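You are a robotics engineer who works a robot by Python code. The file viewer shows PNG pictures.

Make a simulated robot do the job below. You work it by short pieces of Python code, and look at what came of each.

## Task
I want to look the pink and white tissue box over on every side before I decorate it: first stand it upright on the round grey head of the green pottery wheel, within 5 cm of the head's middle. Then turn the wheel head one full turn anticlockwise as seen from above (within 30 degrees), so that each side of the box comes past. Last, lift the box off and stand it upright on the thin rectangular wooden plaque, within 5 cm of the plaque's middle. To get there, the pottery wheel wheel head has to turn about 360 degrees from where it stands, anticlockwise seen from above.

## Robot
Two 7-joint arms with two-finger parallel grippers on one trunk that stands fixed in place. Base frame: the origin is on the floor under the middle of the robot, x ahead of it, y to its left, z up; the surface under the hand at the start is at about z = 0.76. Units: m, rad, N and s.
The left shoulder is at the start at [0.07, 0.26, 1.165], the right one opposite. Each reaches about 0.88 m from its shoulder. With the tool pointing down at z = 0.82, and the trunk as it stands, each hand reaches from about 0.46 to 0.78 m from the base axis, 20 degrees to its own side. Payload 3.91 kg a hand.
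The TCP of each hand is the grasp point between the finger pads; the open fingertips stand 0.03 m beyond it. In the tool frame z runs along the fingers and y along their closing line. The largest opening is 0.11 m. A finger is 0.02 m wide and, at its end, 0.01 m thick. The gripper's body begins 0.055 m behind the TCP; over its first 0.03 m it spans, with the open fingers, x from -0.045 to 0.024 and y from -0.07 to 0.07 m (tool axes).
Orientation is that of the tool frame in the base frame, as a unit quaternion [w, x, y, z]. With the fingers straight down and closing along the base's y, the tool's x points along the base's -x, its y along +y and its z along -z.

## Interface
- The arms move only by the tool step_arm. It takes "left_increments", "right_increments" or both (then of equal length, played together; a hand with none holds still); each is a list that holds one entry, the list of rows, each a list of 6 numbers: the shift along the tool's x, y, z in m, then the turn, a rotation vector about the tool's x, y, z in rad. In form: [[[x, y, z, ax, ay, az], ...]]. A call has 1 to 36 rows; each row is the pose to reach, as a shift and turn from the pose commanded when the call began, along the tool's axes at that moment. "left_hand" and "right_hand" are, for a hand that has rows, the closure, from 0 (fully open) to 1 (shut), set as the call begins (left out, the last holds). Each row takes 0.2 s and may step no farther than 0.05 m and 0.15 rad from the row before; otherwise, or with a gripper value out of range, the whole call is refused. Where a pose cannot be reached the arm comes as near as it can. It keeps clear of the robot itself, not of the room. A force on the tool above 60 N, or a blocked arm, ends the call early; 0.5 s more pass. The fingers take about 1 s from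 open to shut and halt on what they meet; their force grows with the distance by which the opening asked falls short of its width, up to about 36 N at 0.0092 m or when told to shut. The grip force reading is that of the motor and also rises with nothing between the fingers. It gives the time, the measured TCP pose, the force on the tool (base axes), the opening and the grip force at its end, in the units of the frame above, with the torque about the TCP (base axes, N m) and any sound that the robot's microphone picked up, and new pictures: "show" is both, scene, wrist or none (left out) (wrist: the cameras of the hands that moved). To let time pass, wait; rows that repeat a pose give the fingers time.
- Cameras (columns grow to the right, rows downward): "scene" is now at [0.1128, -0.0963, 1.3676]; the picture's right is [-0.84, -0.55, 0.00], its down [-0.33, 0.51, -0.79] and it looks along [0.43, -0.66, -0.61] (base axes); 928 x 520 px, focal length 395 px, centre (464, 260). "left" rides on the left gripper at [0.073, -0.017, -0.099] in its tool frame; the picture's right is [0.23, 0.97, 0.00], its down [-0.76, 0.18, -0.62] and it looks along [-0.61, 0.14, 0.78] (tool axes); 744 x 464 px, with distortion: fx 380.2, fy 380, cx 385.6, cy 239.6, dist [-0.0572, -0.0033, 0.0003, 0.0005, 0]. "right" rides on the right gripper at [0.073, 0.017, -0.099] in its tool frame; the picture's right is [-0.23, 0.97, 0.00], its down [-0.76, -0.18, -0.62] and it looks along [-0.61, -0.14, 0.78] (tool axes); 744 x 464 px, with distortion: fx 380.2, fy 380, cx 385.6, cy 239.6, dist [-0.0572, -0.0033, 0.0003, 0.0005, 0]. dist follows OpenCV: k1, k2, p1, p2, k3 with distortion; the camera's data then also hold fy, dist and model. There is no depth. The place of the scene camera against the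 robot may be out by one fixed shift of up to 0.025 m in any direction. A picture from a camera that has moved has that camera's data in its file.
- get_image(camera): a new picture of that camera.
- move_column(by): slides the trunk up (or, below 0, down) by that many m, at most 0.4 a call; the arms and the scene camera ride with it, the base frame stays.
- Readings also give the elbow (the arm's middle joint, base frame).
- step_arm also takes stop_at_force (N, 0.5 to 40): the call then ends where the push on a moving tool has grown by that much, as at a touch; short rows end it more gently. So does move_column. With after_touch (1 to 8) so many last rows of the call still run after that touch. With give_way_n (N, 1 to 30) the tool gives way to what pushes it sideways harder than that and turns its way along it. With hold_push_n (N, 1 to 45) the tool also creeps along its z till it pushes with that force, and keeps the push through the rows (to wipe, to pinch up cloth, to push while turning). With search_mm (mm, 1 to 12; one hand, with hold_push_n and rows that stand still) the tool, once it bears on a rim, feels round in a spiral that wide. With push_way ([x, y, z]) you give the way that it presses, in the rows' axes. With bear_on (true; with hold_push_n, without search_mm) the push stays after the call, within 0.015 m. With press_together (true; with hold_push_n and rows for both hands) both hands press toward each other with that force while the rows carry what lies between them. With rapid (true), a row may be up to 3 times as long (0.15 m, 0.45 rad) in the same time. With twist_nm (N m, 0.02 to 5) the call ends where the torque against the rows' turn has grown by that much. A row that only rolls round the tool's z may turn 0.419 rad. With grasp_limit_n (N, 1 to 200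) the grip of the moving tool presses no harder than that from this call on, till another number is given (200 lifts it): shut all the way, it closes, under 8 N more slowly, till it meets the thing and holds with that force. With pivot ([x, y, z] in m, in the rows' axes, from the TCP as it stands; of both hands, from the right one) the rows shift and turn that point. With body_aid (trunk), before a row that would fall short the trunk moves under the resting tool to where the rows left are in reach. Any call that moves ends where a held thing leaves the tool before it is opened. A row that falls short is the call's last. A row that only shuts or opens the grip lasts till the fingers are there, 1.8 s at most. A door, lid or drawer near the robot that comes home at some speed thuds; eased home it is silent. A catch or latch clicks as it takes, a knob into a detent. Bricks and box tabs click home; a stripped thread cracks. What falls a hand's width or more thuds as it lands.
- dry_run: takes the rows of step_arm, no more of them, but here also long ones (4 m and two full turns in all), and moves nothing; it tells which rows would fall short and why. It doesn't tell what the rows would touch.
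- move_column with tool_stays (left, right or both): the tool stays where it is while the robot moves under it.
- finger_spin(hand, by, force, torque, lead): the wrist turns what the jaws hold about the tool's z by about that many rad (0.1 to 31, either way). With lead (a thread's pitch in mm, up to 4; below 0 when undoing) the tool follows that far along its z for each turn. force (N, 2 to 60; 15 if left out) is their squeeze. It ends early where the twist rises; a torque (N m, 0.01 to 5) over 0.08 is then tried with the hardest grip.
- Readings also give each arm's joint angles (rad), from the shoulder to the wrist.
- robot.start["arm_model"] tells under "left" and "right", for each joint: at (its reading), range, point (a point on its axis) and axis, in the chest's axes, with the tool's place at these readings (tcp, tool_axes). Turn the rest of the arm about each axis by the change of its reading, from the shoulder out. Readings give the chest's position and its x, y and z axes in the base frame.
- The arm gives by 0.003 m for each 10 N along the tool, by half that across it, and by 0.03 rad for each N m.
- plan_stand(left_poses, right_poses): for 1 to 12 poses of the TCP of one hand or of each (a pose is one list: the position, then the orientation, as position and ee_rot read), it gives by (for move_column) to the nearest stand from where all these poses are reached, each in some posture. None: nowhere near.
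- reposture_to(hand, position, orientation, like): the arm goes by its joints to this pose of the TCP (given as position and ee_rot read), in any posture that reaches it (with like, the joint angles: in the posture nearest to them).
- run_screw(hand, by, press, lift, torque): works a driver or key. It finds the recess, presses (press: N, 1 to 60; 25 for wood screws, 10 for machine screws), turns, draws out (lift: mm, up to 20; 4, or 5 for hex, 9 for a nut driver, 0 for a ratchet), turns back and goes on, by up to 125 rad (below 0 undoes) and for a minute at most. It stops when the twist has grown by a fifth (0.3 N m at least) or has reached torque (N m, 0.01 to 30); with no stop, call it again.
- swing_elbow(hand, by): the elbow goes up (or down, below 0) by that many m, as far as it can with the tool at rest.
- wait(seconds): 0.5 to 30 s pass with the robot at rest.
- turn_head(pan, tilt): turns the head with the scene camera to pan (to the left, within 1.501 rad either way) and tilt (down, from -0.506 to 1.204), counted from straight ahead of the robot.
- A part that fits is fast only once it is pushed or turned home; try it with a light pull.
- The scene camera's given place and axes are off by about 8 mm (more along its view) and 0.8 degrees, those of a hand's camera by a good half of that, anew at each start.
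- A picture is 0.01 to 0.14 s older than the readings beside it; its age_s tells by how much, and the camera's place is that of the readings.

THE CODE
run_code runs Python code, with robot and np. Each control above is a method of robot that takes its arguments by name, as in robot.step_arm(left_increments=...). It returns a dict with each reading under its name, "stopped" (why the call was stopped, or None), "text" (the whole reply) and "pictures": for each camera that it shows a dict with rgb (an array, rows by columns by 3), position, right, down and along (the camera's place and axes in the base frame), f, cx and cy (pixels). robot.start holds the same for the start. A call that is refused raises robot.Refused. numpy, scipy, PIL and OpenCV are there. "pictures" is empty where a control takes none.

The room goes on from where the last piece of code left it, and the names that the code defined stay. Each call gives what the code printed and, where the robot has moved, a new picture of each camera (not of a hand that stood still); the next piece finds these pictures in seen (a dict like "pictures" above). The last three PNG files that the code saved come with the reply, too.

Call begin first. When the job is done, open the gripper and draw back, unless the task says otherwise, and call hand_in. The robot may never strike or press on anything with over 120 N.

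Request:
begin()

```text
The code runs in /workdir/runs/start0.
time: 0.0
left_position: [0.3815, -0.0666, 1.1394]
left_ee_rot: [0.0, 0.0, 1.0, 0.0]
left_force: [-0.2, -0.1, 0.1]
left_moment: [0.0, 0.01, 0.01]
left_gripper_width: 0.1101
left_gripper_force: 0.0
left_joint angles: [2.742, -0.236, -2.224, 1.791, -0.293, 0.902, -2.447]
left_elbow: [0.2304, 0.149, 1.4922]
right_position: [0.4191, -0.4338, 1.067]
right_ee_rot: [0.001, 0.001, 1.0, -0.001]
right_force: [0.4, -0.4, 0.3]
right_moment: [-0.04, 0.03, 0.0]
right_gripper_width: 0.1099
right_gripper_force: 0.1
right_joint angles: [-0.396, 2.328, 0.38, 2.072, -1.089, 0.529, 2.505]
right_elbow: [0.2003, -0.5286, 1.4015]
trunk travel left (down, up): [-0.675, 0.265]
chest position: [-0.0006, -0.0005, 1.1642]
chest axes: [[1.0, 0.0, -0.0001], [0.0, 1.0, 0.0002], [0.0001, -0.0002, 1.0]]
head pan, tilt: [-0.993, 0.656]
at 0 s; pictures: scene, right, left
```

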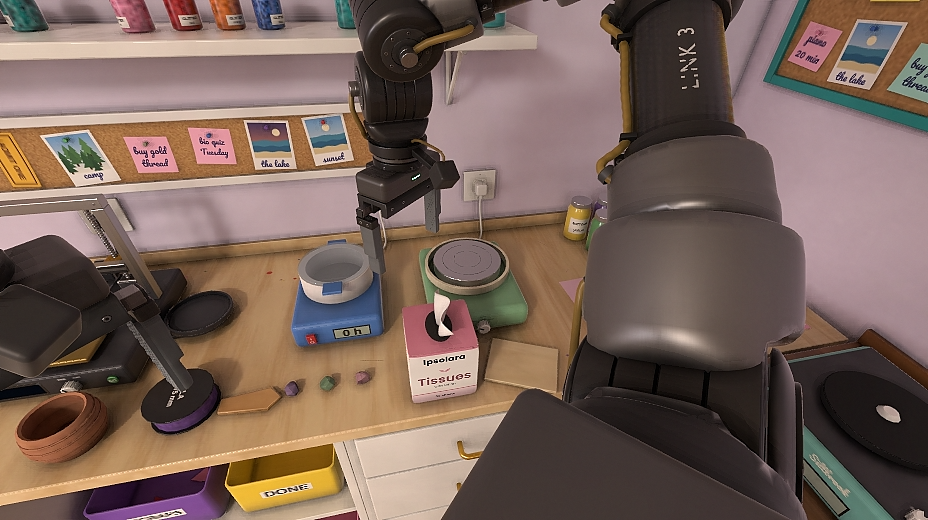

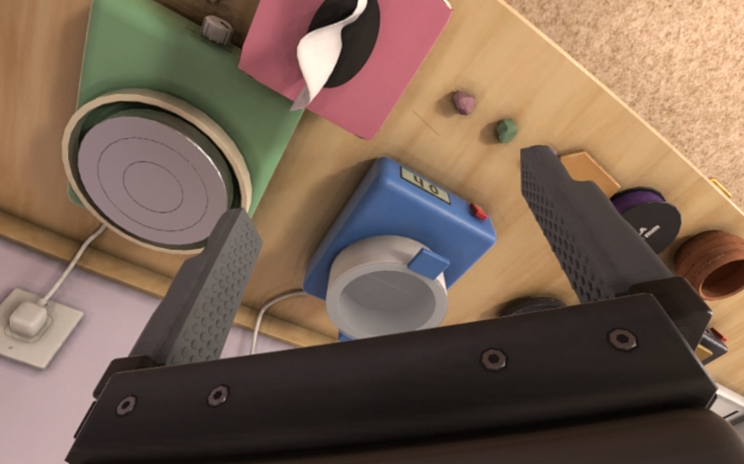

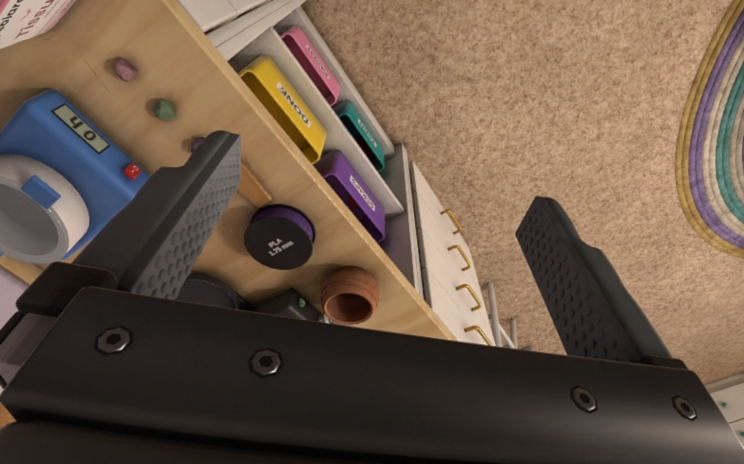

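```python
import numpy as np, cv2, json
from PIL import Image
s=robot.start
print(s.keys())
for k,v in s['pictures'].items():
    print(k,{a:(b if a!='rgb' else b.shape) for a,b in v.items()})
print(s['arm_model'])
print(s['text'])
im=Image.fromarray(s['pictures']['scene']['rgb']).crop((270,180,620,440)).resize((1400,1040),Image.LANCZOS); im.save('a.png')
```

```text
dict_keys(['stopped', 'text', 'time', 'left_position', 'left_ee_rot', 'left_force', 'left_moment', 'left_gripper_width', 'left_gripper_force', 'left_joint angles', 'left_elbow', 'right_position', 'right_ee_rot', 'right_force', 'right_moment', 'right_gripper_width', 'right_gripper_force', 'right_joint angles', 'right_elbow', 'trunk travel left (down, up)', 'chest position', 'chest axes', 'head pan, tilt', 'pictures', 'arm_model'])
scene {'position': array([ 0.1128, -0.0963,  1.3676]), 'right': array([-0.8374, -0.5466,  0.    ]), 'down': array([-0.3338,  0.5115, -0.7918]), 'along': array([ 0.4328, -0.663 , -0.6108]), 'f': 394.8, 'cx': 464.0, 'cy': 260.0, 'age_s': 0.04, 'rgb': (520, 928, 3)}
right {'position': array([ 0.3456, -0.4155,  1.1649]), 'right': array([0.2261, 0.9741, 0.0014]), 'down': array([ 0.762 , -0.1777,  0.6226]), 'along': array([ 0.6067, -0.1397, -0.7825]), 'f': 380.2, 'cx': 385.6, 'cy': 239.6, 'fy': 380.0, 'dist': array([-0.0572, -0.0033,  0.0003,  0.0005,  0.    ]), 'model': 'radial', 'age_s': 0.04, 'rgb': (464, 744, 3)}
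left {'position': array([ 0.3081, -0.0836,  1.239 ]), 'right': array([-2.277e-01,  9.738e-01, -5.000e-04]), 'down': array([0.7626, 0.1786, 0.6216]), 'along': array([ 0.6053,  0.1412, -0.7833]), 'f': 380.2, 'cx': 385.6, 'cy': 239.6, 'fy': 380.0, 'dist': array([-0.0572, -0.0033,  0.0003,  0.0005,  0.    ]), 'model': 'radial', 'age_s': 0.039, 'rgb': (464, 744, 3)}
{'left': {'at': [2.74139, -0.23544, -2.22285, 1.79106, -0.29356, 0.90286, -2.44678], 'range': [[-1.15192, 2.96706], [-0.40143, 2.56563], [-2.56563, 2.56563], [0.03491, 2.51327], [-1.46608, 1.46608], [-2.00713, 2.00713], [-3.00197, 3.00197]], 'point': [[0.0699, 0.1881, 0.0], [0.0699, 0.2604, 0.0], [0.1128, 0.234, 0.1017], [0.2283, 0.1483, 0.3263], [0.334, -0.0273, 0.2131], [0.3808, -0.0662, 0.1651], [0.3808, -0.0662, 0.1101]], 'axis': [[0.0, -1.0, 0.0002], [-0.921, 0.0001, 0.3895], [-0.3787, 0.233, -0.8957], [0.7872, 0.59, -0.1794], [-0.4759, 0.3962, -0.7852], [0.64, 0.7684, -0.0002], [0.0, 0.0002, 1.0]], 'slides': [False, False, False, False, False, False, False], 'tcp': [0.3808, -0.0663, -0.0249], 'tool_axes': [[-1.0, -0.0003, 0.0], [-0.0003, 1.0, -0.0002], [0.0, -0.0002, -1.0]]}, 'right': {'at': [-0.39532, 2.32879, 0.38118, 2.07205, -1.08926, 0.52883, 2.50437], 'range': [[-1.15192, 2.96706], [-0.40143, 2.56563], [-2.56563, 2.56563], [0.03491, 2.51327], [-1.46608, 1.46608], [-2.00713, 2.00713], [-3.00197, 3.00197]], 'point': [[0.0699, -0.1875, 0.0001], [0.0699, -0.2599, 0.0001], [0.0999, -0.3423, 0.0722], [0.1998, -0.5267, 0.237], [0.3873, -0.4096, 0.1598], [0.4188, -0.4329, 0.0929], [0.4188, -0.4329, 0.0379]], 'axis': [[0.0, -1.0, 0.0002], [-0.9229, 0.0001, 0.385], [0.2647, -0.726, 0.6347], [-0.0839, 0.6383, 0.7652], [0.6938, -0.5138, 0.5046], [0.5951, 0.8037, 0.0001], [0.0002, 0.0, -1.0]], 'slides': [False, False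, False, False, False, False, False], 'tcp': [0.4188, -0.4328, -0.0971], 'tool_axes': [[-1.0, 0.0001, -0.0002], [0.0001, 1.0, 0.0], [0.0002, 0.0, -1.0]]}}
time: 0.0
left_position: [0.3815, -0.0666, 1.1394]
left_ee_rot: [0.0, 0.0, 1.0, 0.0]
left_force: [-0.2, -0.1, 0.1]
left_moment: [0.0, 0.01, 0.01]
left_gripper_width: 0.1101
left_gripper_force: 0.0
left_joint angles: [2.742, -0.236, -2.224, 1.791, -0.293, 0.902, -2.447]
left_elbow: [0.2304, 0.149, 1.4922]
right_position: [0.4191, -0.4338, 1.067]
right_ee_rot: [0.001, 0.001, 1.0, -0.001]
right_force: [0.4, -0.4, 0.3]
right_moment: [-0.04, 0.03, 0.0]
right_gripper_width: 0.1099
right_gripper_force: 0.1
right_joint angles: [-0.396, 2.328, 0.38, 2.072, -1.089, 0.529, 2.505]
right_elbow: [0.2003, -0.5286, 1.4015]
trunk travel left (down, up): [-0.675, 0.265]
chest position: [-0.0006, -0.0005, 1.1642]
chest axes: [[1.0, 0.0, -0.0001], [0.0, 1.0, 0.0002], [0.0001, -0.0002, 1.0]]
head pan, tilt: [-0.993, 0.656]
at 0 s; pictures: a.png
```

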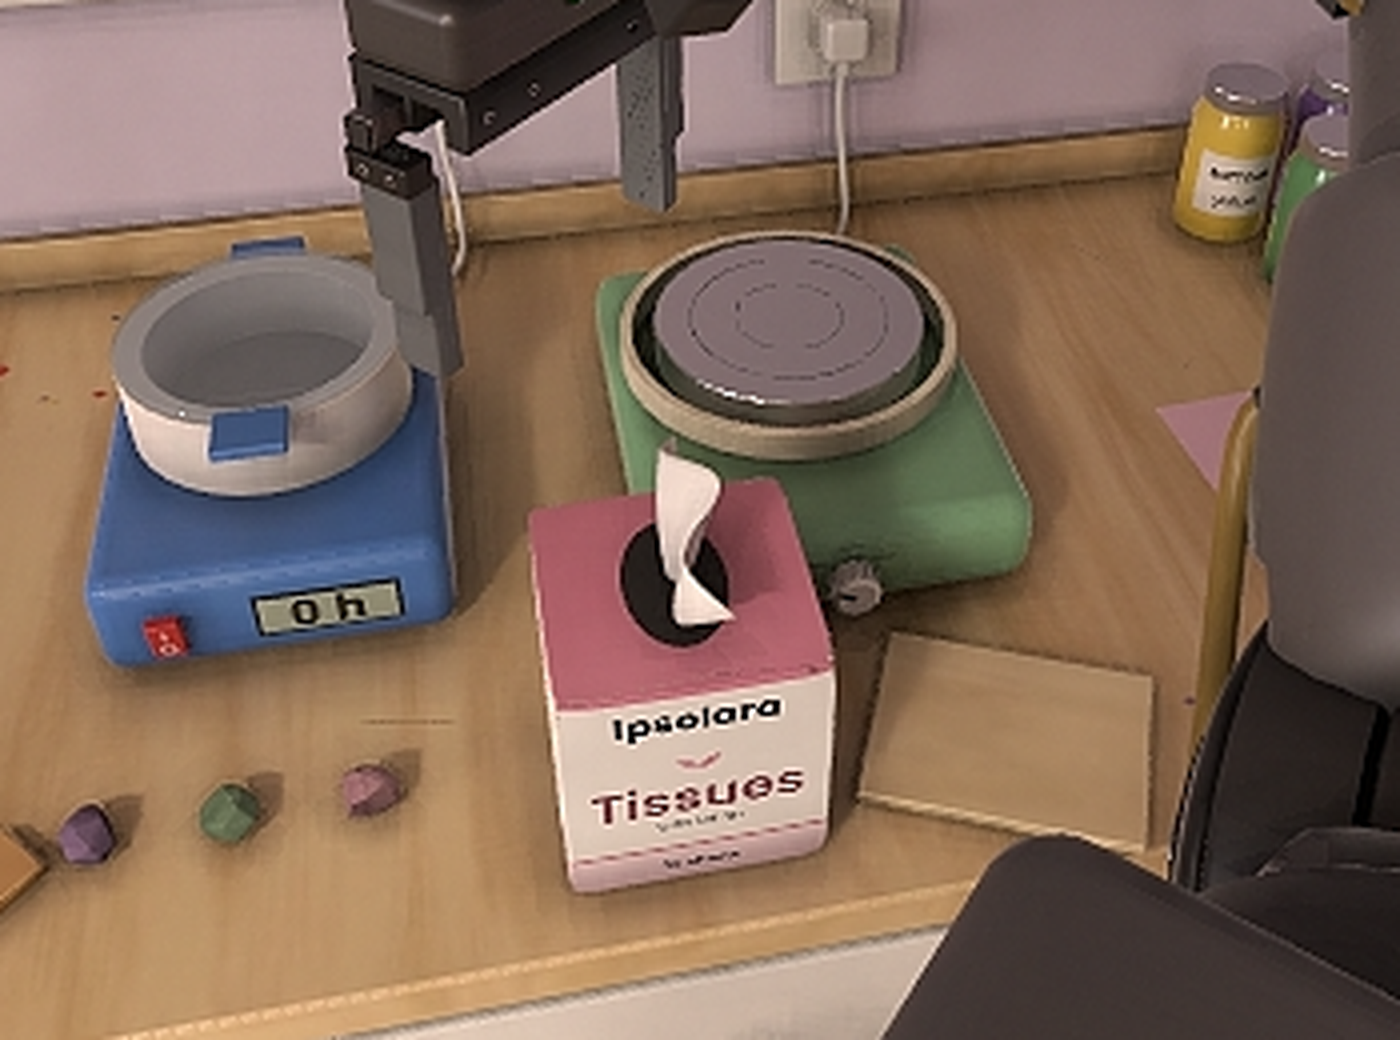

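```python
from scipy.spatial.transform import Rotation as Rot
np.set_printoptions(precision=4,suppress=True,linewidth=150)
def ray(p,u,v):
    if 'dist' in p:
        K=np.array([[p['f'],0,p['cx']],[0,p['fy'],p['cy']],[0,0,1.]])
        x,y=cv2.undistortPoints(np.array([[[u,v]]],float),K,np.array(p['dist'],float))[0,0]
    else: x,y=(u-p['cx'])/p['f'],(v-p['cy'])/p['f']
    d=np.array(p['right'])*x+np.array(p['down'])*y+np.array(p['along'])
    return np.array(p['position'],float),d/np.linalg.norm(d)
def onz(p,u,v,z):
    o,d=ray(p,u,v); return o+d*(z-o[2])/d[2]
def tri(*obs):
    A=np.zeros((3,3));b=np.zeros(3);R=[]
    for p,u,v in obs:
        o,d=ray(p,u,v);M=np.eye(3)-np.outer(d,d);A+=M;b+=M@o;R.append((o,M))
    X=np.linalg.solve(A,b)
    return X,[round(float(np.linalg.norm(M@(X-o))),4) for o,M in R]
def proj(p,X):
    X=np.atleast_2d(X)-np.array(p['position'])
    x=X@p['right']/(X@p['along']);y=X@p['down']/(X@p['along'])
    if 'dist' in p:
        k1,k2,p1,p2,k3=p['dist'];r2=x*x+y*y;g=1+k1*r2+k2*r2**2
        x,y=x*g+2*p1*x*y+p2*(r2+2*x*x),y*g+p1*(r2+2*y*y)+2*p2*x*y
        return np.c_[x*p['f']+p['cx'],y*p['fy']+p['cy']]
    return np.c_[x*p['f']+p['cx'],y*p['f']+p['cy']]
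S0=s['pictures']['scene'];R0=s['pictures']['right'];L0=s['pictures']['left']
print('BR',tri((S0,464.5,300),(R0,239,67)))
print('BL',tri((S0,402.5,308.75),(R0,371,139)))
print('FL',tri((S0,408.75,358),(R0,451,10)))
print('wheel',tri((S0,467.3,259.5),(R0,153,186)))
print('knob',tri((S0,484,327),(R0,216,28)))
print('pink',tri((S0,363,377),(R0,463,101),(L0,125,69)))
print('green',tri((S0,327.5,383),(R0,506,130),(L0,163,109)))
for n,(u,v) in dict(bFL=(413.75,403.25),bFR=(477,392),p1=(493,338),p2=(558,349),p3=(557,391),p4=(485,379),e1=(300,440),e2=(505,402)).items(): print(n,onz(S0,u,v,0.76))
for u,v in [(402.5,308.75),(464.5,300),(478.25,347),(408.75,358)]: print(onz(S0,u,v,0.89))
```

```text
BR (array([ 0.3912, -0.5303,  0.8804]), [0.0032, 0.0032])
BL (array([ 0.4693, -0.4532,  0.8777]), [0.0041, 0.0041])
FL (array([ 0.3927, -0.3779,  0.8762]), [0.0046, 0.0046])
wheel (array([ 0.4807, -0.6818,  0.8382]), [0.0051, 0.0051])
knob (array([ 0.3703, -0.5728,  0.7857]), [0.0055, 0.0055])
pink (array([ 0.4924, -0.3628,  0.7702]), [0.0082, 0.0038, 0.0054])
green (array([ 0.5348, -0.3202,  0.7703]), [0.0092, 0.0039, 0.0059])
bFL [ 0.3958 -0.3722  0.76  ]
bFR [ 0.3166 -0.4502  0.76  ]
p1 [ 0.3546 -0.5731  0.76  ]
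p2 [ 0.2346 -0.6181  0.76  ]
p3 [ 0.1996 -0.529   0.76  ]
p4 [ 0.3185 -0.481   0.76  ]
e1 [ 0.5057 -0.2231  0.76  ]
e2 [ 0.266  -0.4598  0.76  ]
[ 0.4647 -0.4432  0.89  ]
[ 0.3878 -0.5192  0.89  ]
[ 0.3129 -0.443   0.89  ]
[ 0.3891 -0.3681  0.89  ]
at 0 s; pictures: none, as the robot has not moved
```

```python
last=dict(robot.start)
def q2R(q): return Rot.from_quat([q[1],q[2],q[3],q[0]]).as_matrix()
def R2q(R):
    x,y,z,w=Rot.from_matrix(R).as_quat(); return [w,x,y,z]
def pose(h='right'): return np.array(last[h+'_position'],float),q2R(last[h+'_ee_rot'])
RD=np.diag([-1.,1,-1])
def Rz(d): return Rot.from_euler('z',d,degrees=True).as_matrix()
def ori(yaw,pitch=0,roll=0):
    # pitch>0: fingers tilt forward (away from camera side); about tool y
    return Rz(yaw)@RD@Rot.from_euler('y',-pitch,degrees=True).as_matrix()@Rot.from_euler('x',roll,degrees=True).as_matrix()
def rows_to(wps,h='right',ds=0.03,da=0.1,start=None):
    p0,R0_=start if start is not None else pose(h); rows=[]; pp,Rp=p0,R0_
    for p,R in wps:
        p=np.array(p,float); rv=Rot.from_matrix(Rp.T@R).as_rotvec()
        n=max(1,int(np.ceil(max(np.linalg.norm(p-pp)/ds,np.linalg.norm(rv)/da))))
        for i in range(1,n+1):
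            pi=pp+(p-pp)*i/n; Ri=Rp@Rot.from_rotvec(rv*i/n).as_matrix()
            rows.append([float(a) for a in np.r_[R0_.T@(pi-p0),Rot.from_matrix(R0_.T@Ri).as_rotvec()]])
        pp,Rp=p,R
    return rows
def upd(r):
    global last
    last={**last,**{k:v for k,v in r.items()}}
    return r
def rep(h='right'):
    p,R=pose(h)
    print(h,'t',last['time'],'p',p,'z',R[:,2],'y',R[:,1],'F',last[h+'_force'],'M',last[h+'_moment'],'w',last[h+'_gripper_width'],'gf',last[h+'_gripper_force'],'q',last[h+'_joint angles'],'elb',last[h+'_elbow'],'stop',last['stopped'])
def go(p,R,h='right',ds=0.03,da=0.1,grip=None,**kw):
    rows=rows_to([(p,R)],h,ds,da)
    assert len(rows)<=36,len(rows)
    a={h+'_increments':[rows]}
    if grip is not None: a[h+'_hand']=grip
    r=upd(robot.step_arm(**a,**kw)); rep(h); return r
def dry(wps,h='right',ds=0.05,da=0.15):
    rows=rows_to(wps,h,ds,da)
    if len(rows)>36: rows=rows_to(wps,h,0.2,0.5)
    r=robot.dry_run(**{h+'_increments':[rows]}); print(r['text']); return r
U=np.array([1,1,0])/2**.5; W=np.array([1,-1,0])/2**.5; Z=np.array([0,0,1.])
print(ori(0,20)[:,2])
for n,(u,v,z) in dict(back=(470,238,.76),back2=(200,266,.76),back3=(560,224,.76)).items(): 
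    X=onz(S0,u,v,z);print(n,X,X@W,X@U)
print('wheel',np.array([.48,-.68,0])@W,np.array([.48,-.68,0])@U)
dry([([0.36,-0.42,1.07],ori(-45,-20))])
dry([([0.36,-0.42,1.07],ori(45,-20))])
dry([([0.39,-0.45,1.07],ori(0,-25))])
```

```text
[ 0.342   0.     -0.9397]
back [ 0.5832 -0.8466  0.76  ] 1.0110212880542917 -0.18631808914370399
back2 [ 1.0763 -0.3789  0.76  ] 1.0290285877968142 0.493136654099423
back3 [ 0.4057 -1.0468  0.76  ] 1.0270498342439185 -0.45333998740437237
wheel 0.8202438661763951 -0.14142135623730953
right hand would fall short: row 6 (row 6: joint 5, 7 at its end (1 is at the shoulder); short by 0.011 m and 0.157 rad; another posture of the arm reaches the last pose; with body_aid the robot looks for a place from which the rows are in reach)
every row is in reach
every row is in reach
at 0 s; pictures: scene
```

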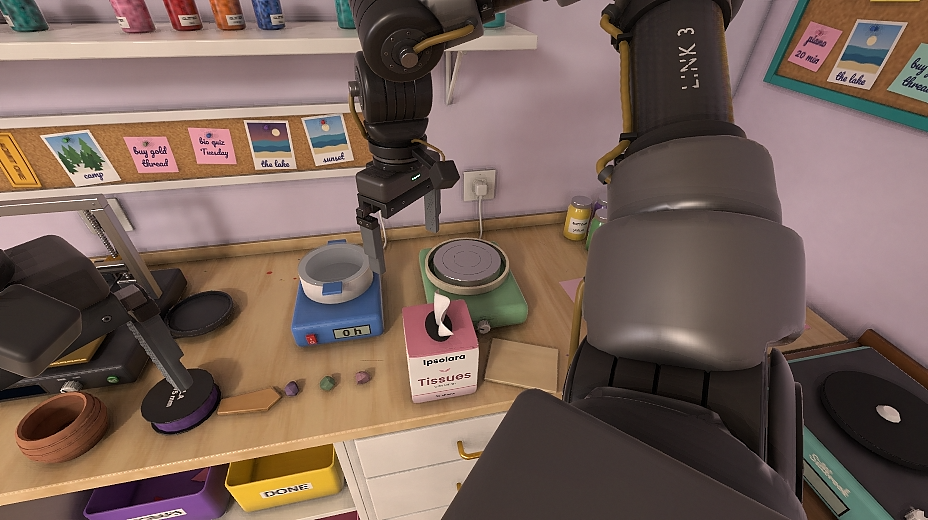

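```python
views={}
def snap(name,cam='right'):
    r=robot.get_image(camera=cam); p=r['pictures'][cam]; p=dict(p); p['tcp']=pose('right'); views[name]=p; return p
def save(p,fn,box=None,sc=2):
    im=Image.fromarray(p['rgb'])
    if box: im=im.crop(box)
    im=im.resize((int(im.width*sc),int(im.height*sc)),Image.BICUBIC); im.save(fn)
go([0.36,-0.45,1.02],ori(0,-10))
save(snap('v1'),'a.png')
go([0.38,-0.48,1.02],ori(45,-10))
save(snap('v2'),'b.png')
```

```text
right t 1.2 p [ 0.3602 -0.4494  1.0208] z [-0.1753  0.004  -0.9845] y [0.0004 1.     0.004 ] F [-0.4, -0.1, 0.0] M [0.02, 0.02, 0.01] w 0.1099 gf 0.0 q [-0.424, 2.271, 0.291, 2.162, -1.129, 0.532, 2.478] elb [0.1973, -0.5421, 1.3801] stop None
right t 3.2 p [ 0.3795 -0.4807  1.0181] z [-0.1246 -0.1255 -0.9842] y [-0.7114  0.7027  0.0005] F [-0.3, -0.1, -0.7] M [0.0, -0.02, 0.0] w 0.1099 gf 0.2 q [-0.443, 2.334, 0.23, 2.121, -1.114, 0.422, 1.656] elb [0.2102, -0.5304, 1.3943] stop None
at 3 s; pictures: scene, right, a.png, b.png
```

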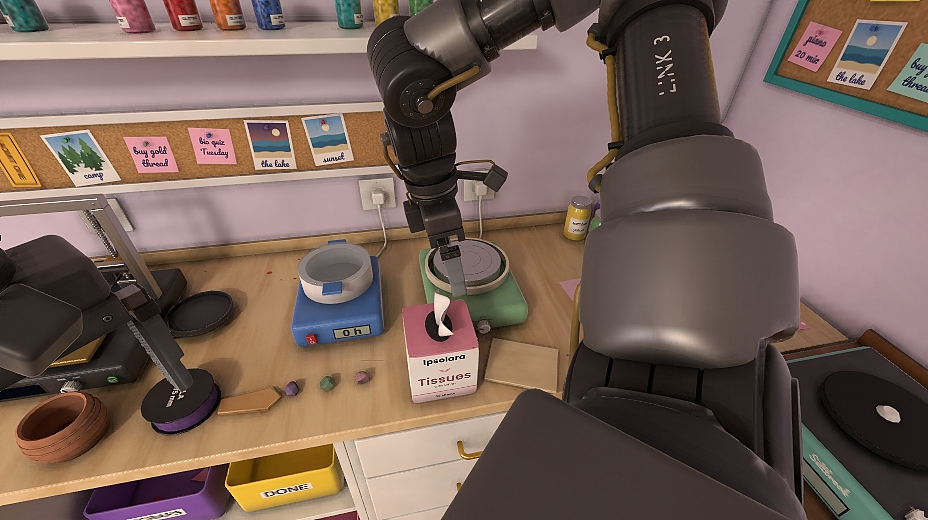

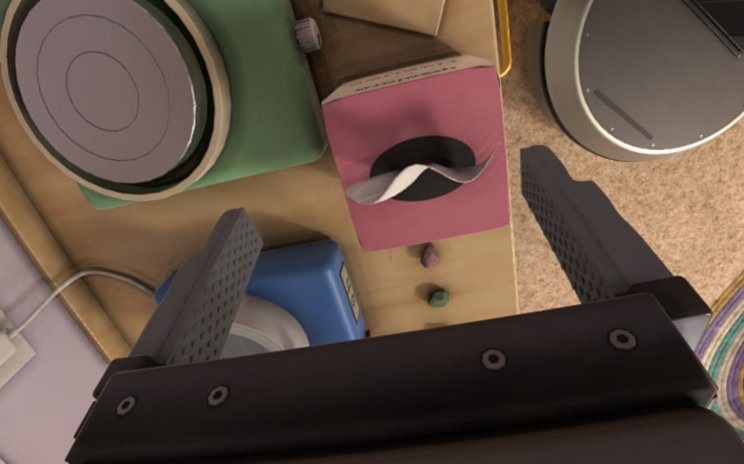

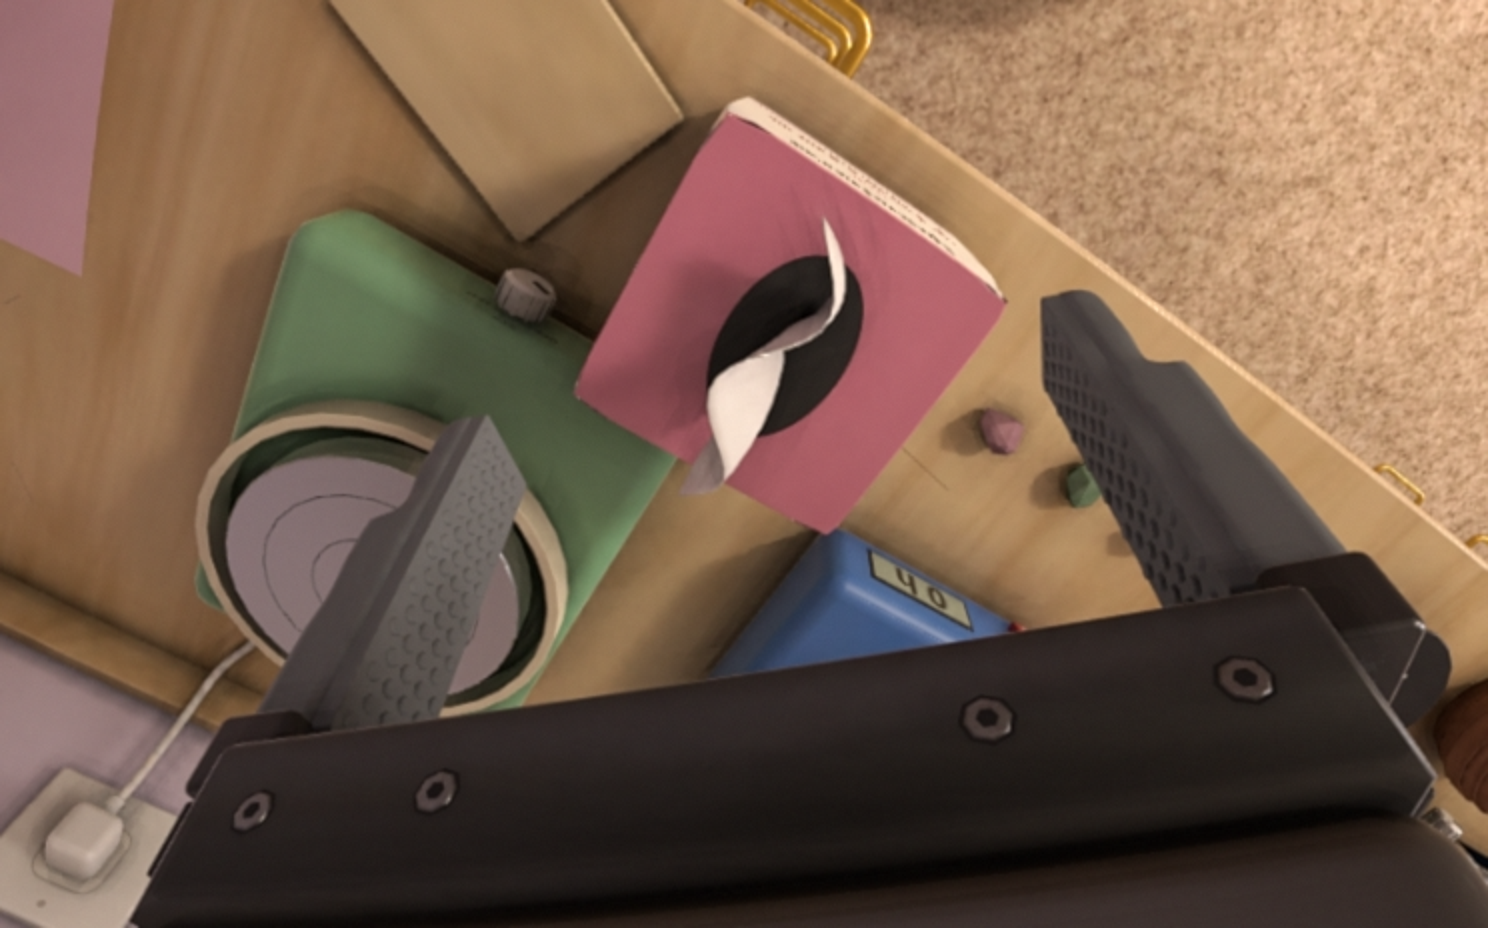

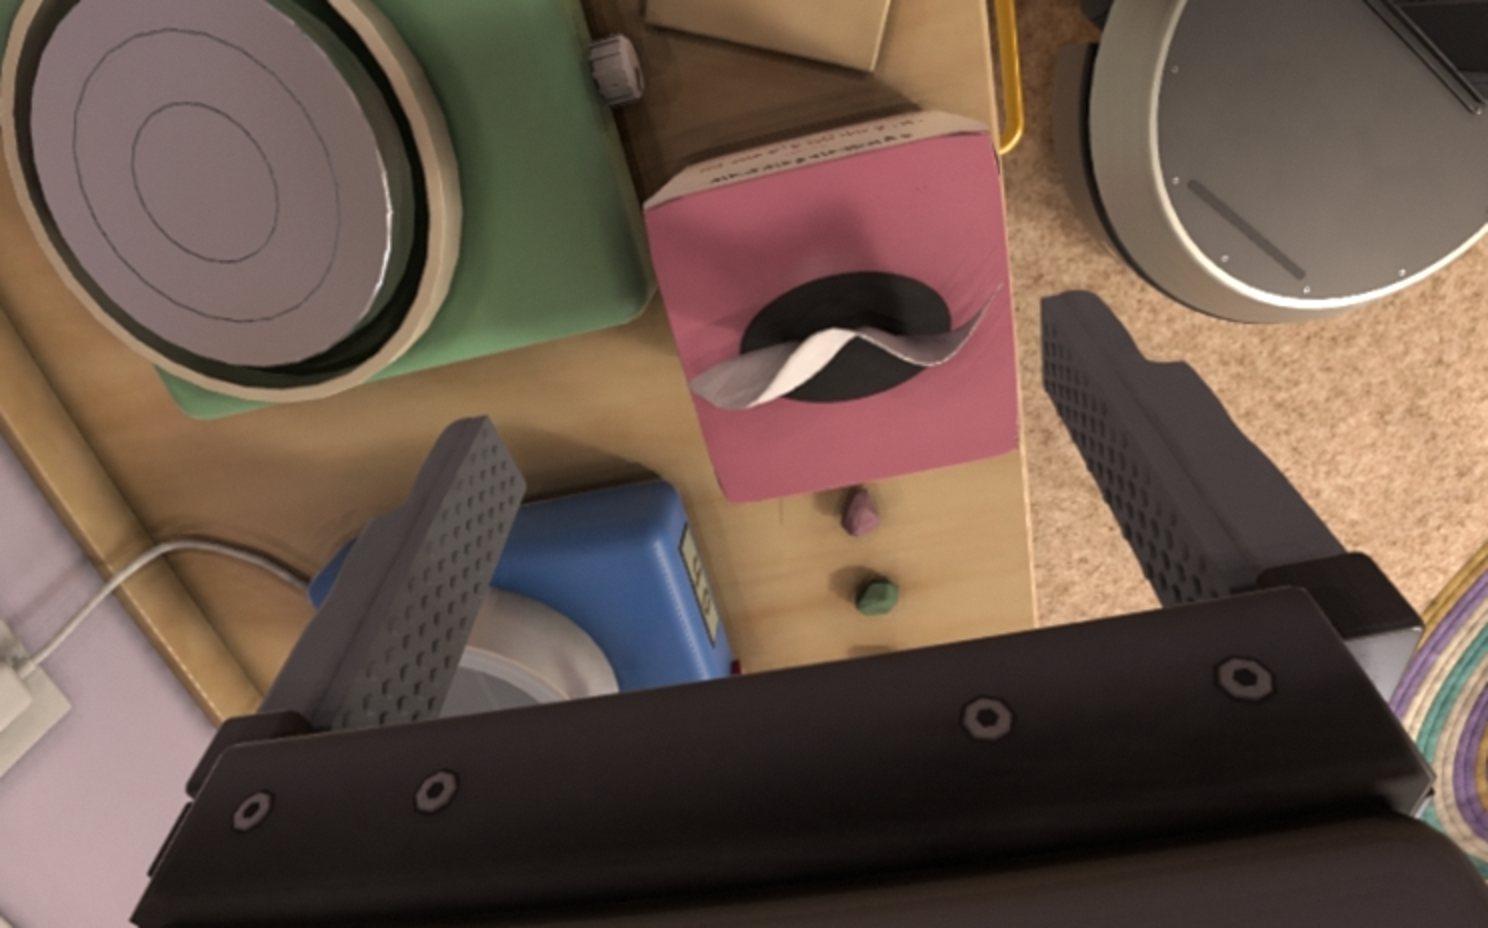

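```python
go([0.41,-0.48,1.02],ori(90,-10)); upd(robot.wait(seconds=0.5))
save(snap('v3'),'a.png')
go([0.42,-0.47,1.02],ori(135,-10)); upd(robot.wait(seconds=0.5))
save(snap('v4'),'b.png')
go([0.42,-0.42,1.02],ori(190,-10)); upd(robot.wait(seconds=0.5))
save(snap('v5'),'c.png')
```

```text
right t 5.2 p [ 0.4109 -0.4803  1.0229] z [ 0.0026 -0.1776 -0.9841] y [-1.      0.0026 -0.0031] F [0.4, -0.4, -0.1] M [0.03, 0.02, 0.01] w 0.1099 gf 0.0 q [-0.45, 2.372, 0.227, 2.114, -1.04, 0.312, 0.923] elb [0.2176, -0.5154, 1.4014] stop None
right t 7.8 p [ 0.4197 -0.4693  1.0192] z [ 0.122  -0.1172 -0.9856] y [-0.705  -0.7092 -0.0029] F [1.3, -0.1, -0.6] M [-0.04, -0.01, 0.01] w 0.1099 gf 0.0 q [-0.398, 2.321, 0.201, 2.164, -0.953, 0.225, 0.161] elb [0.1978, -0.5318, 1.396] stop None
right t 10.7 p [ 0.4206 -0.4167  1.0192] z [ 0.1716  0.0269 -0.9848] y [ 0.1717 -0.9852  0.003 ] F [-0.2, -0.3, 0.2] M [0.02, -0.04, 0.02] w 0.1099 gf 0.2 q [-0.384, 2.297, 0.246, 2.241, -0.843, 0.236, -0.684] elb [0.1969, -0.5381, 1.3935] stop None
at 11 s; pictures: scene, right, a.png, b.png, c.png
```

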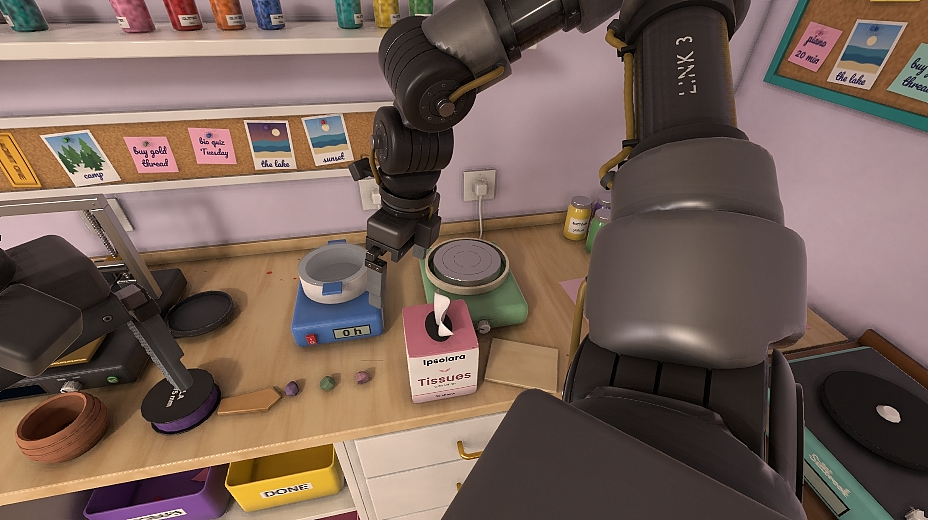

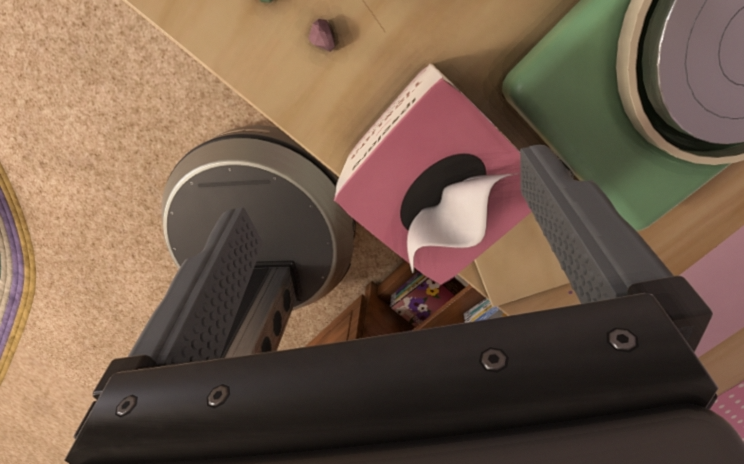

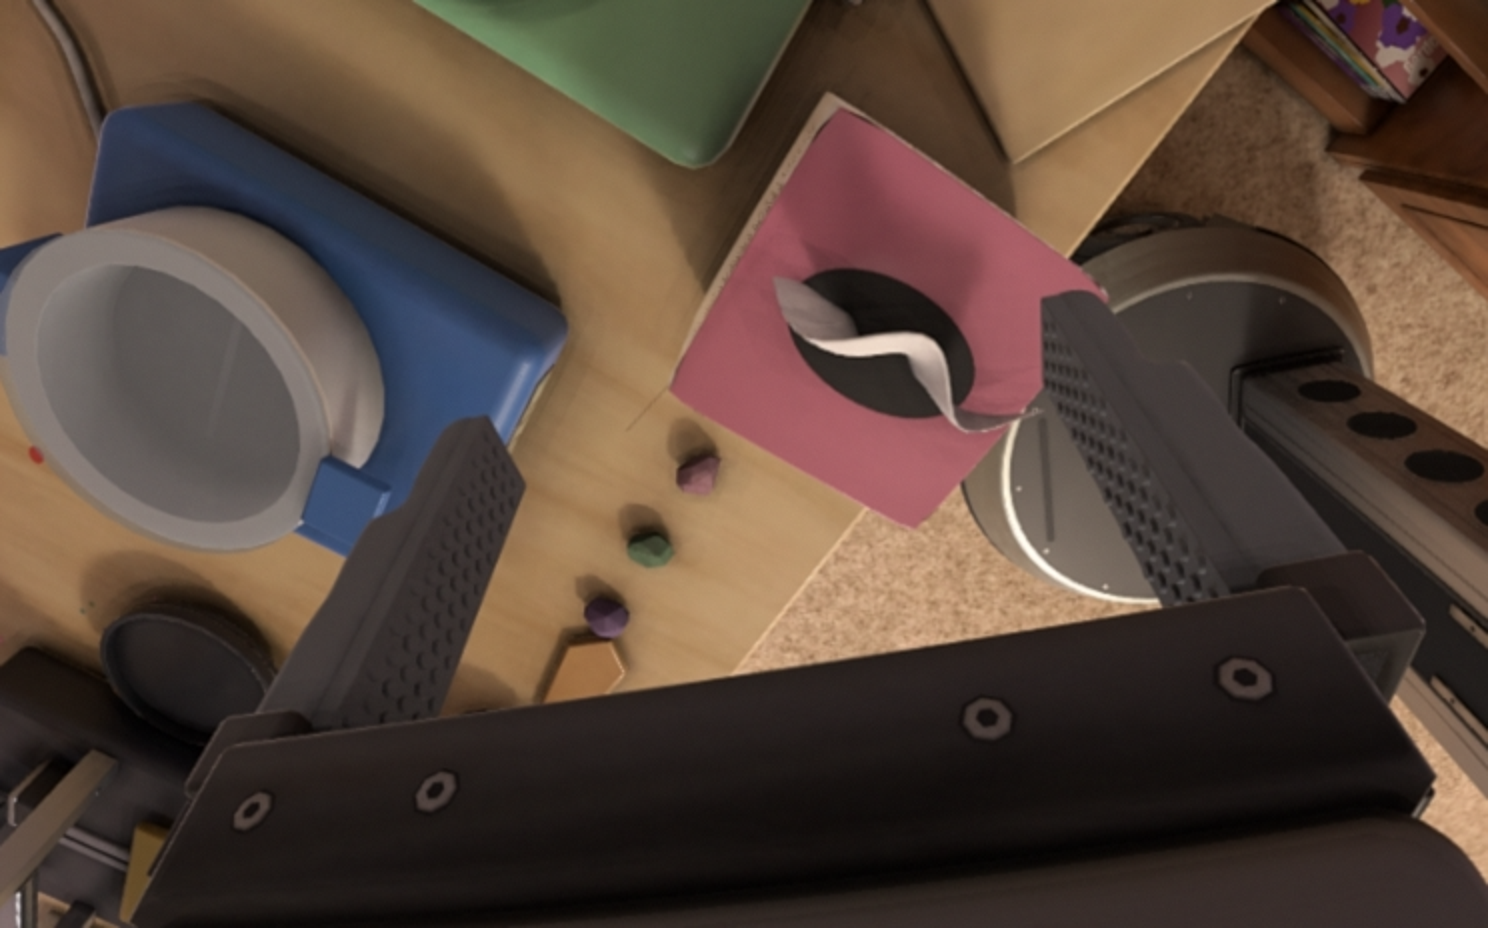

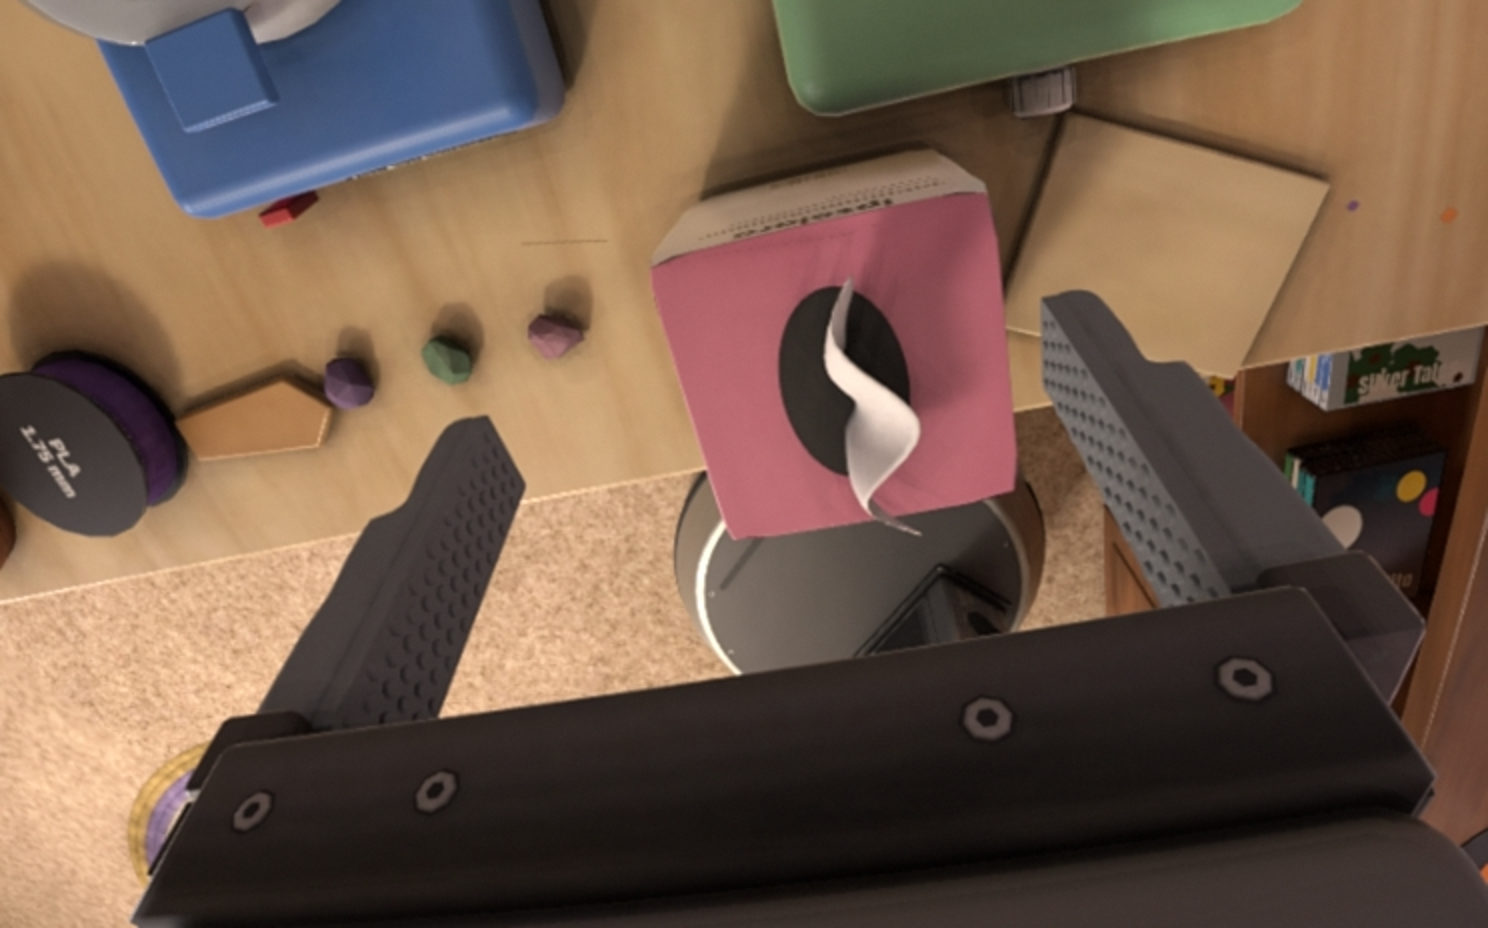

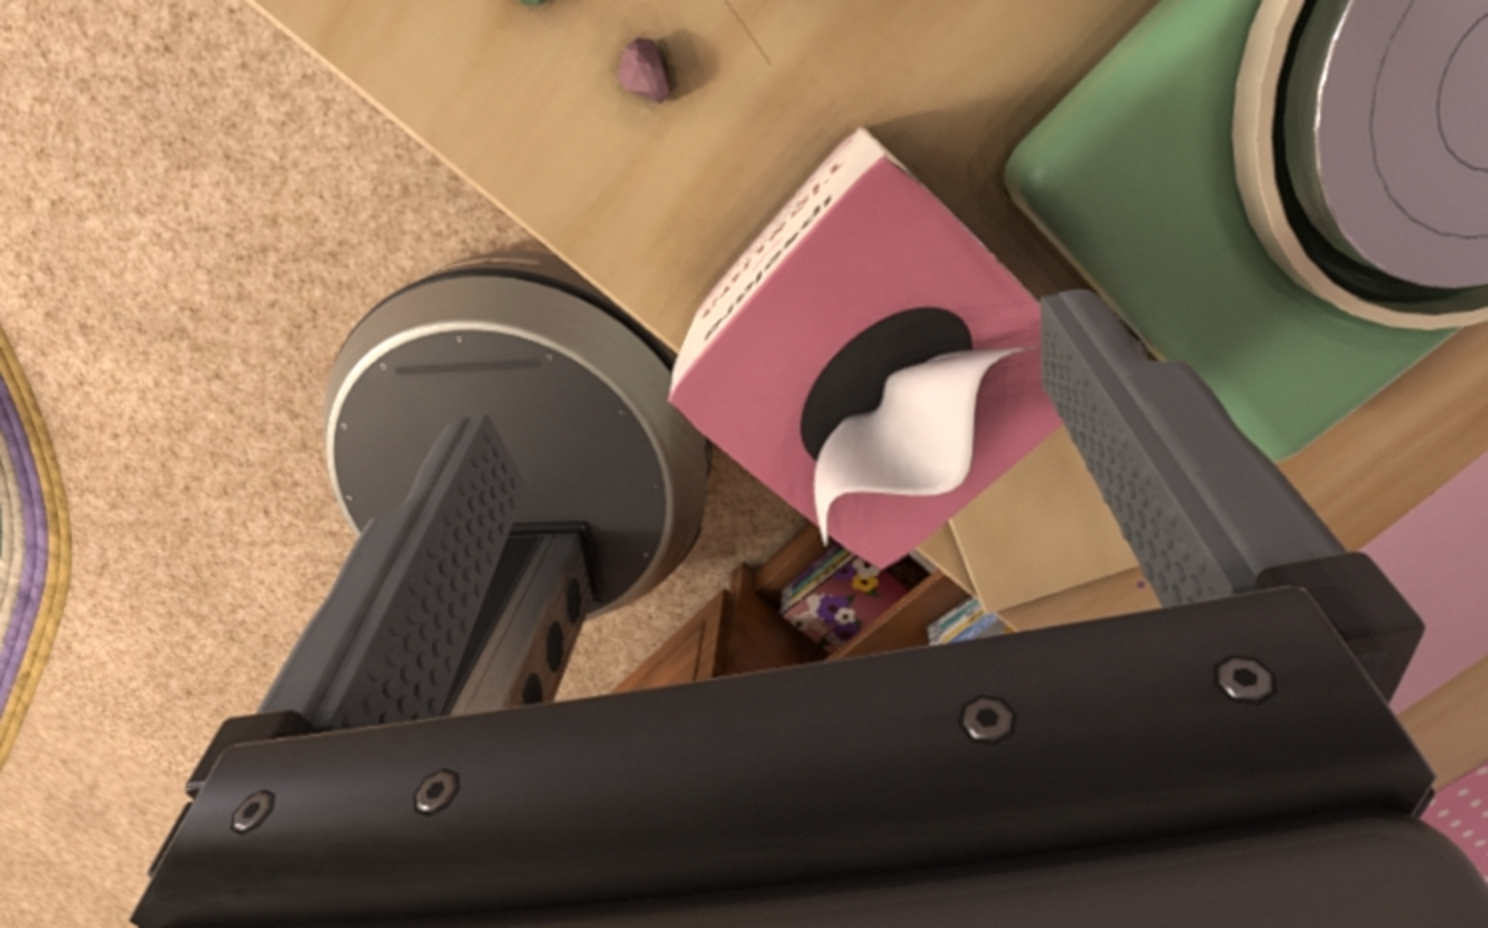

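```python
from scipy.optimize import least_squares
R0v=dict(R0);R0v['tcp']=(np.array(s['right_position']),q2R(s['right_ee_rot']));views['v0']=R0v
obs={'v0':dict(BR=(478,134),BL=(742,278),FL=(902,20),pink=(926,202),green=(1012,260),wheel=(306,372)),
'v1':dict(FR=(728,115),FL=(1005,300),BL=(828,533),BR=(576,395),pink=(1001,431),p1=(521,238),p4=(682,118),sL=(948,490)),
'v2':dict(BR=(645,208),FR=(988,131),FL=(1018,450),BL=(730,502),pink=(859,510),green=(877,596),p1=(647,22),p4=(874,70),wheel=(205,182)),
'v3':dict(BR=(840,107),BL=(670,390),FL=(916,528),FR=(1108,297),pink=(698,475),green=(650,549),purple=(606,617),p4=(1012,163),sL=(627,430)),
'v4':dict(BL=(652,266),BR=(986,193),FR=(1015,489),FL=(733,538),pink=(555,335),green=(447,360),purple=(348,383),p1=(1068,112),p2=(1329,184),p3=(1241,378),sL=(521,244),sR=(607,240),dot=(1353,206)),
'v5':dict(BL=(886,155),FL=(670,400),FR=(882,568),pink=(644,69),p3=(994,612),dot=(1140,584),sR=(768,63))}
def corr(p,c):
    q=dict(p);Rc=np.c_[p['right'],p['down'],p['along']]
    u_,_,vt=np.linalg.svd(Rc);Rc=u_@vt
    q['position']=np.array(p['position'])+Rc@c[:3];Rc=Rc@Rot.from_rotvec(c[3:6]).as_matrix()
    q['right'],q['down'],q['along']=Rc.T;return q
names=sorted({n for o in obs.values() for n in o if sum(n in oo for oo in obs.values())>1})
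X0=np.array([tri(*[(views[v],o[n][0]/2,o[n][1]/2) for v,o in obs.items() if n in o])[0] for n in names])
def res(x):
    c=x[:6];X=x[6:].reshape(-1,3);r=[c[:3]/0.005*0.7,c[3:]/0.009*0.7]
    for v,o in obs.items():
        p=corr(views[v],c)
        for n,uv in o.items():
            if n in names: r.append(proj(p,X[names.index(n)])[0]-(np.array(uv)/2-0.25))
    return np.concatenate(r)
f=least_squares(res,np.r_[np.zeros(6),X0.ravel()],loss='soft_l1')
cR=f.x[:6];print(cR,np.std(f.fun));P=dict(zip(names,f.x[6:].reshape(-1,3)))
for n in names: print(n,P[n])
for a,b in [('FL','FR'),('BL','BR'),('FL','BL'),('FR','BR')]: print(a,b,np.linalg.norm(P[a]-P[b]),np.degrees(np.arctan2(*(P[a]-P[b])[1::-1])))
print(f.fun[6:].round(1))
```

```text
[-0.0003 -0.0031 -0.0067  0.002   0.0106  0.0002] 0.9065527962962279
BL [ 0.4579 -0.4516  0.8845]
BR [ 0.3824 -0.5285  0.8845]
FL [ 0.3809 -0.3772  0.886 ]
FR [ 0.306  -0.4535  0.8861]
dot [ 0.2008 -0.6224  0.7628]
green [ 0.5295 -0.3158  0.7654]
p1 [ 0.3405 -0.5751  0.7632]
p3 [ 0.1895 -0.5325  0.7751]
p4 [ 0.3061 -0.484   0.7653]
pink [ 0.4868 -0.36    0.7685]
purple [ 0.5656 -0.2846  0.7818]
sL [ 0.5206 -0.3913  0.7644]
sR [ 0.4863 -0.4133  0.7592]
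wheel [ 0.4737 -0.6834  0.8371]
FL FR 0.10689347390686856 45.50379081458458
BL BR 0.10772375285101025 45.52259731428778
FL BL 0.10708496421853828 135.9826506848467
FR BR 0.1071174179356031 135.5383368830875
[-0.8 -0.3 -1.7  1.1  0.2 -0.1  0.3  0.9  0.3 -0.1  0.  -0.3 -0.1 -1.   1.   0.7  0.1 -1.   0.4 -1.3  0.  -1.4  0.5  0.2  0.5 -0.5 -0.2 -0.2 -2.
  2.1 -1.5  0.6 -1.6 -0.8 -1.8 -0.  -0.6  1.7 -0.6  0.5 -1.4 -0.9 -3.4  0.8 -0.2  0.1  1.6  0.9  1.8  0.6  1.4  0.9  2.7  0.9  1.9 -0.5  1.3  0.2
  0.1  0.2  1.2 -0.2  0.2  1.  -0.2 -0.1 -0.1 -1.2 -0.1 -0.1  0.9  0.1 -0.3 -0.2  0.1 -0.6  0.1 -0.2 -0.5  0.7 -0.4 -0.8  0.1 -0.6  0.   0.   0.2
  0.2 -0.7 -0.1  0.2 -0.9  0.5 -0.7  0.1  0.2 -0.2  1.8  0.1 -0.4  0.  -0. ]
at 11 s; pictures: none, as the robot has not moved
```

```python
go([0.36,-0.40,1.05],ori(90,-10))
r=upd(robot.turn_head(pan=-0.85,tilt=0.35)); Sa=r['pictures']['scene']; save(Sa,'a.png',sc=1.5)
r=upd(robot.move_column(by=0.15)); print(r['text'])
Sb=robot.get_image(camera='scene')['pictures']['scene']; save(Sb,'b.png',sc=1.5)
save(S0,'c.png',(330,0,630,130),4)
```

```text
right t 15.1 p [ 0.3591 -0.4021  1.0504] z [ 0.0032 -0.1719 -0.9851] y [-1.     -0.0045 -0.0025] F [-0.5, 0.6, -0.2] M [-0.01, 0.01, -0.04] w 0.1099 gf 0.0 q [-0.391, 2.381, 0.471, 2.402, -1.131, 0.377, 1.25] elb [0.2018, -0.5096, 1.4137] stop None
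time: 18.6
left_position: [0.3813, -0.0662, 1.289]
left_ee_rot: [-0.001, 0.0, 1.0, 0.001]
left_force: [0.1, 0.1, -0.2]
left_moment: [-0.02, 0.02, -0.02]
left_gripper_width: 0.1101
left_gripper_force: 0.0
left_joint angles: [2.738, -0.236, -2.22, 1.791, -0.298, 0.902, -2.447]
left_elbow: [0.2285, 0.1489, 1.6387]
right_position: [0.3599, -0.4022, 1.1991]
right_ee_rot: [0.06, 0.707, -0.702, 0.061]
right_force: [-1.0, -0.6, 0.6]
right_moment: [-0.01, -0.01, -0.01]
right_gripper_width: 0.1099
right_gripper_force: 0.0
right_joint angles: [-0.389, 2.382, 0.466, 2.402, -1.126, 0.377, 1.246]
right_elbow: [0.2036, -0.5112, 1.5656]
trunk travel left (down, up): [-0.825, 0.115]
chest position: [0.0011, -0.0002, 1.3149]
chest axes: [[1.0, 0.0, -0.0005], [0.0, 1.0, 0.0004], [0.0005, -0.0004, 1.0]]
head pan, tilt: [-0.85, 0.351]
at 19 s; pictures: scene, right, left, a.png, b.png, c.png
```

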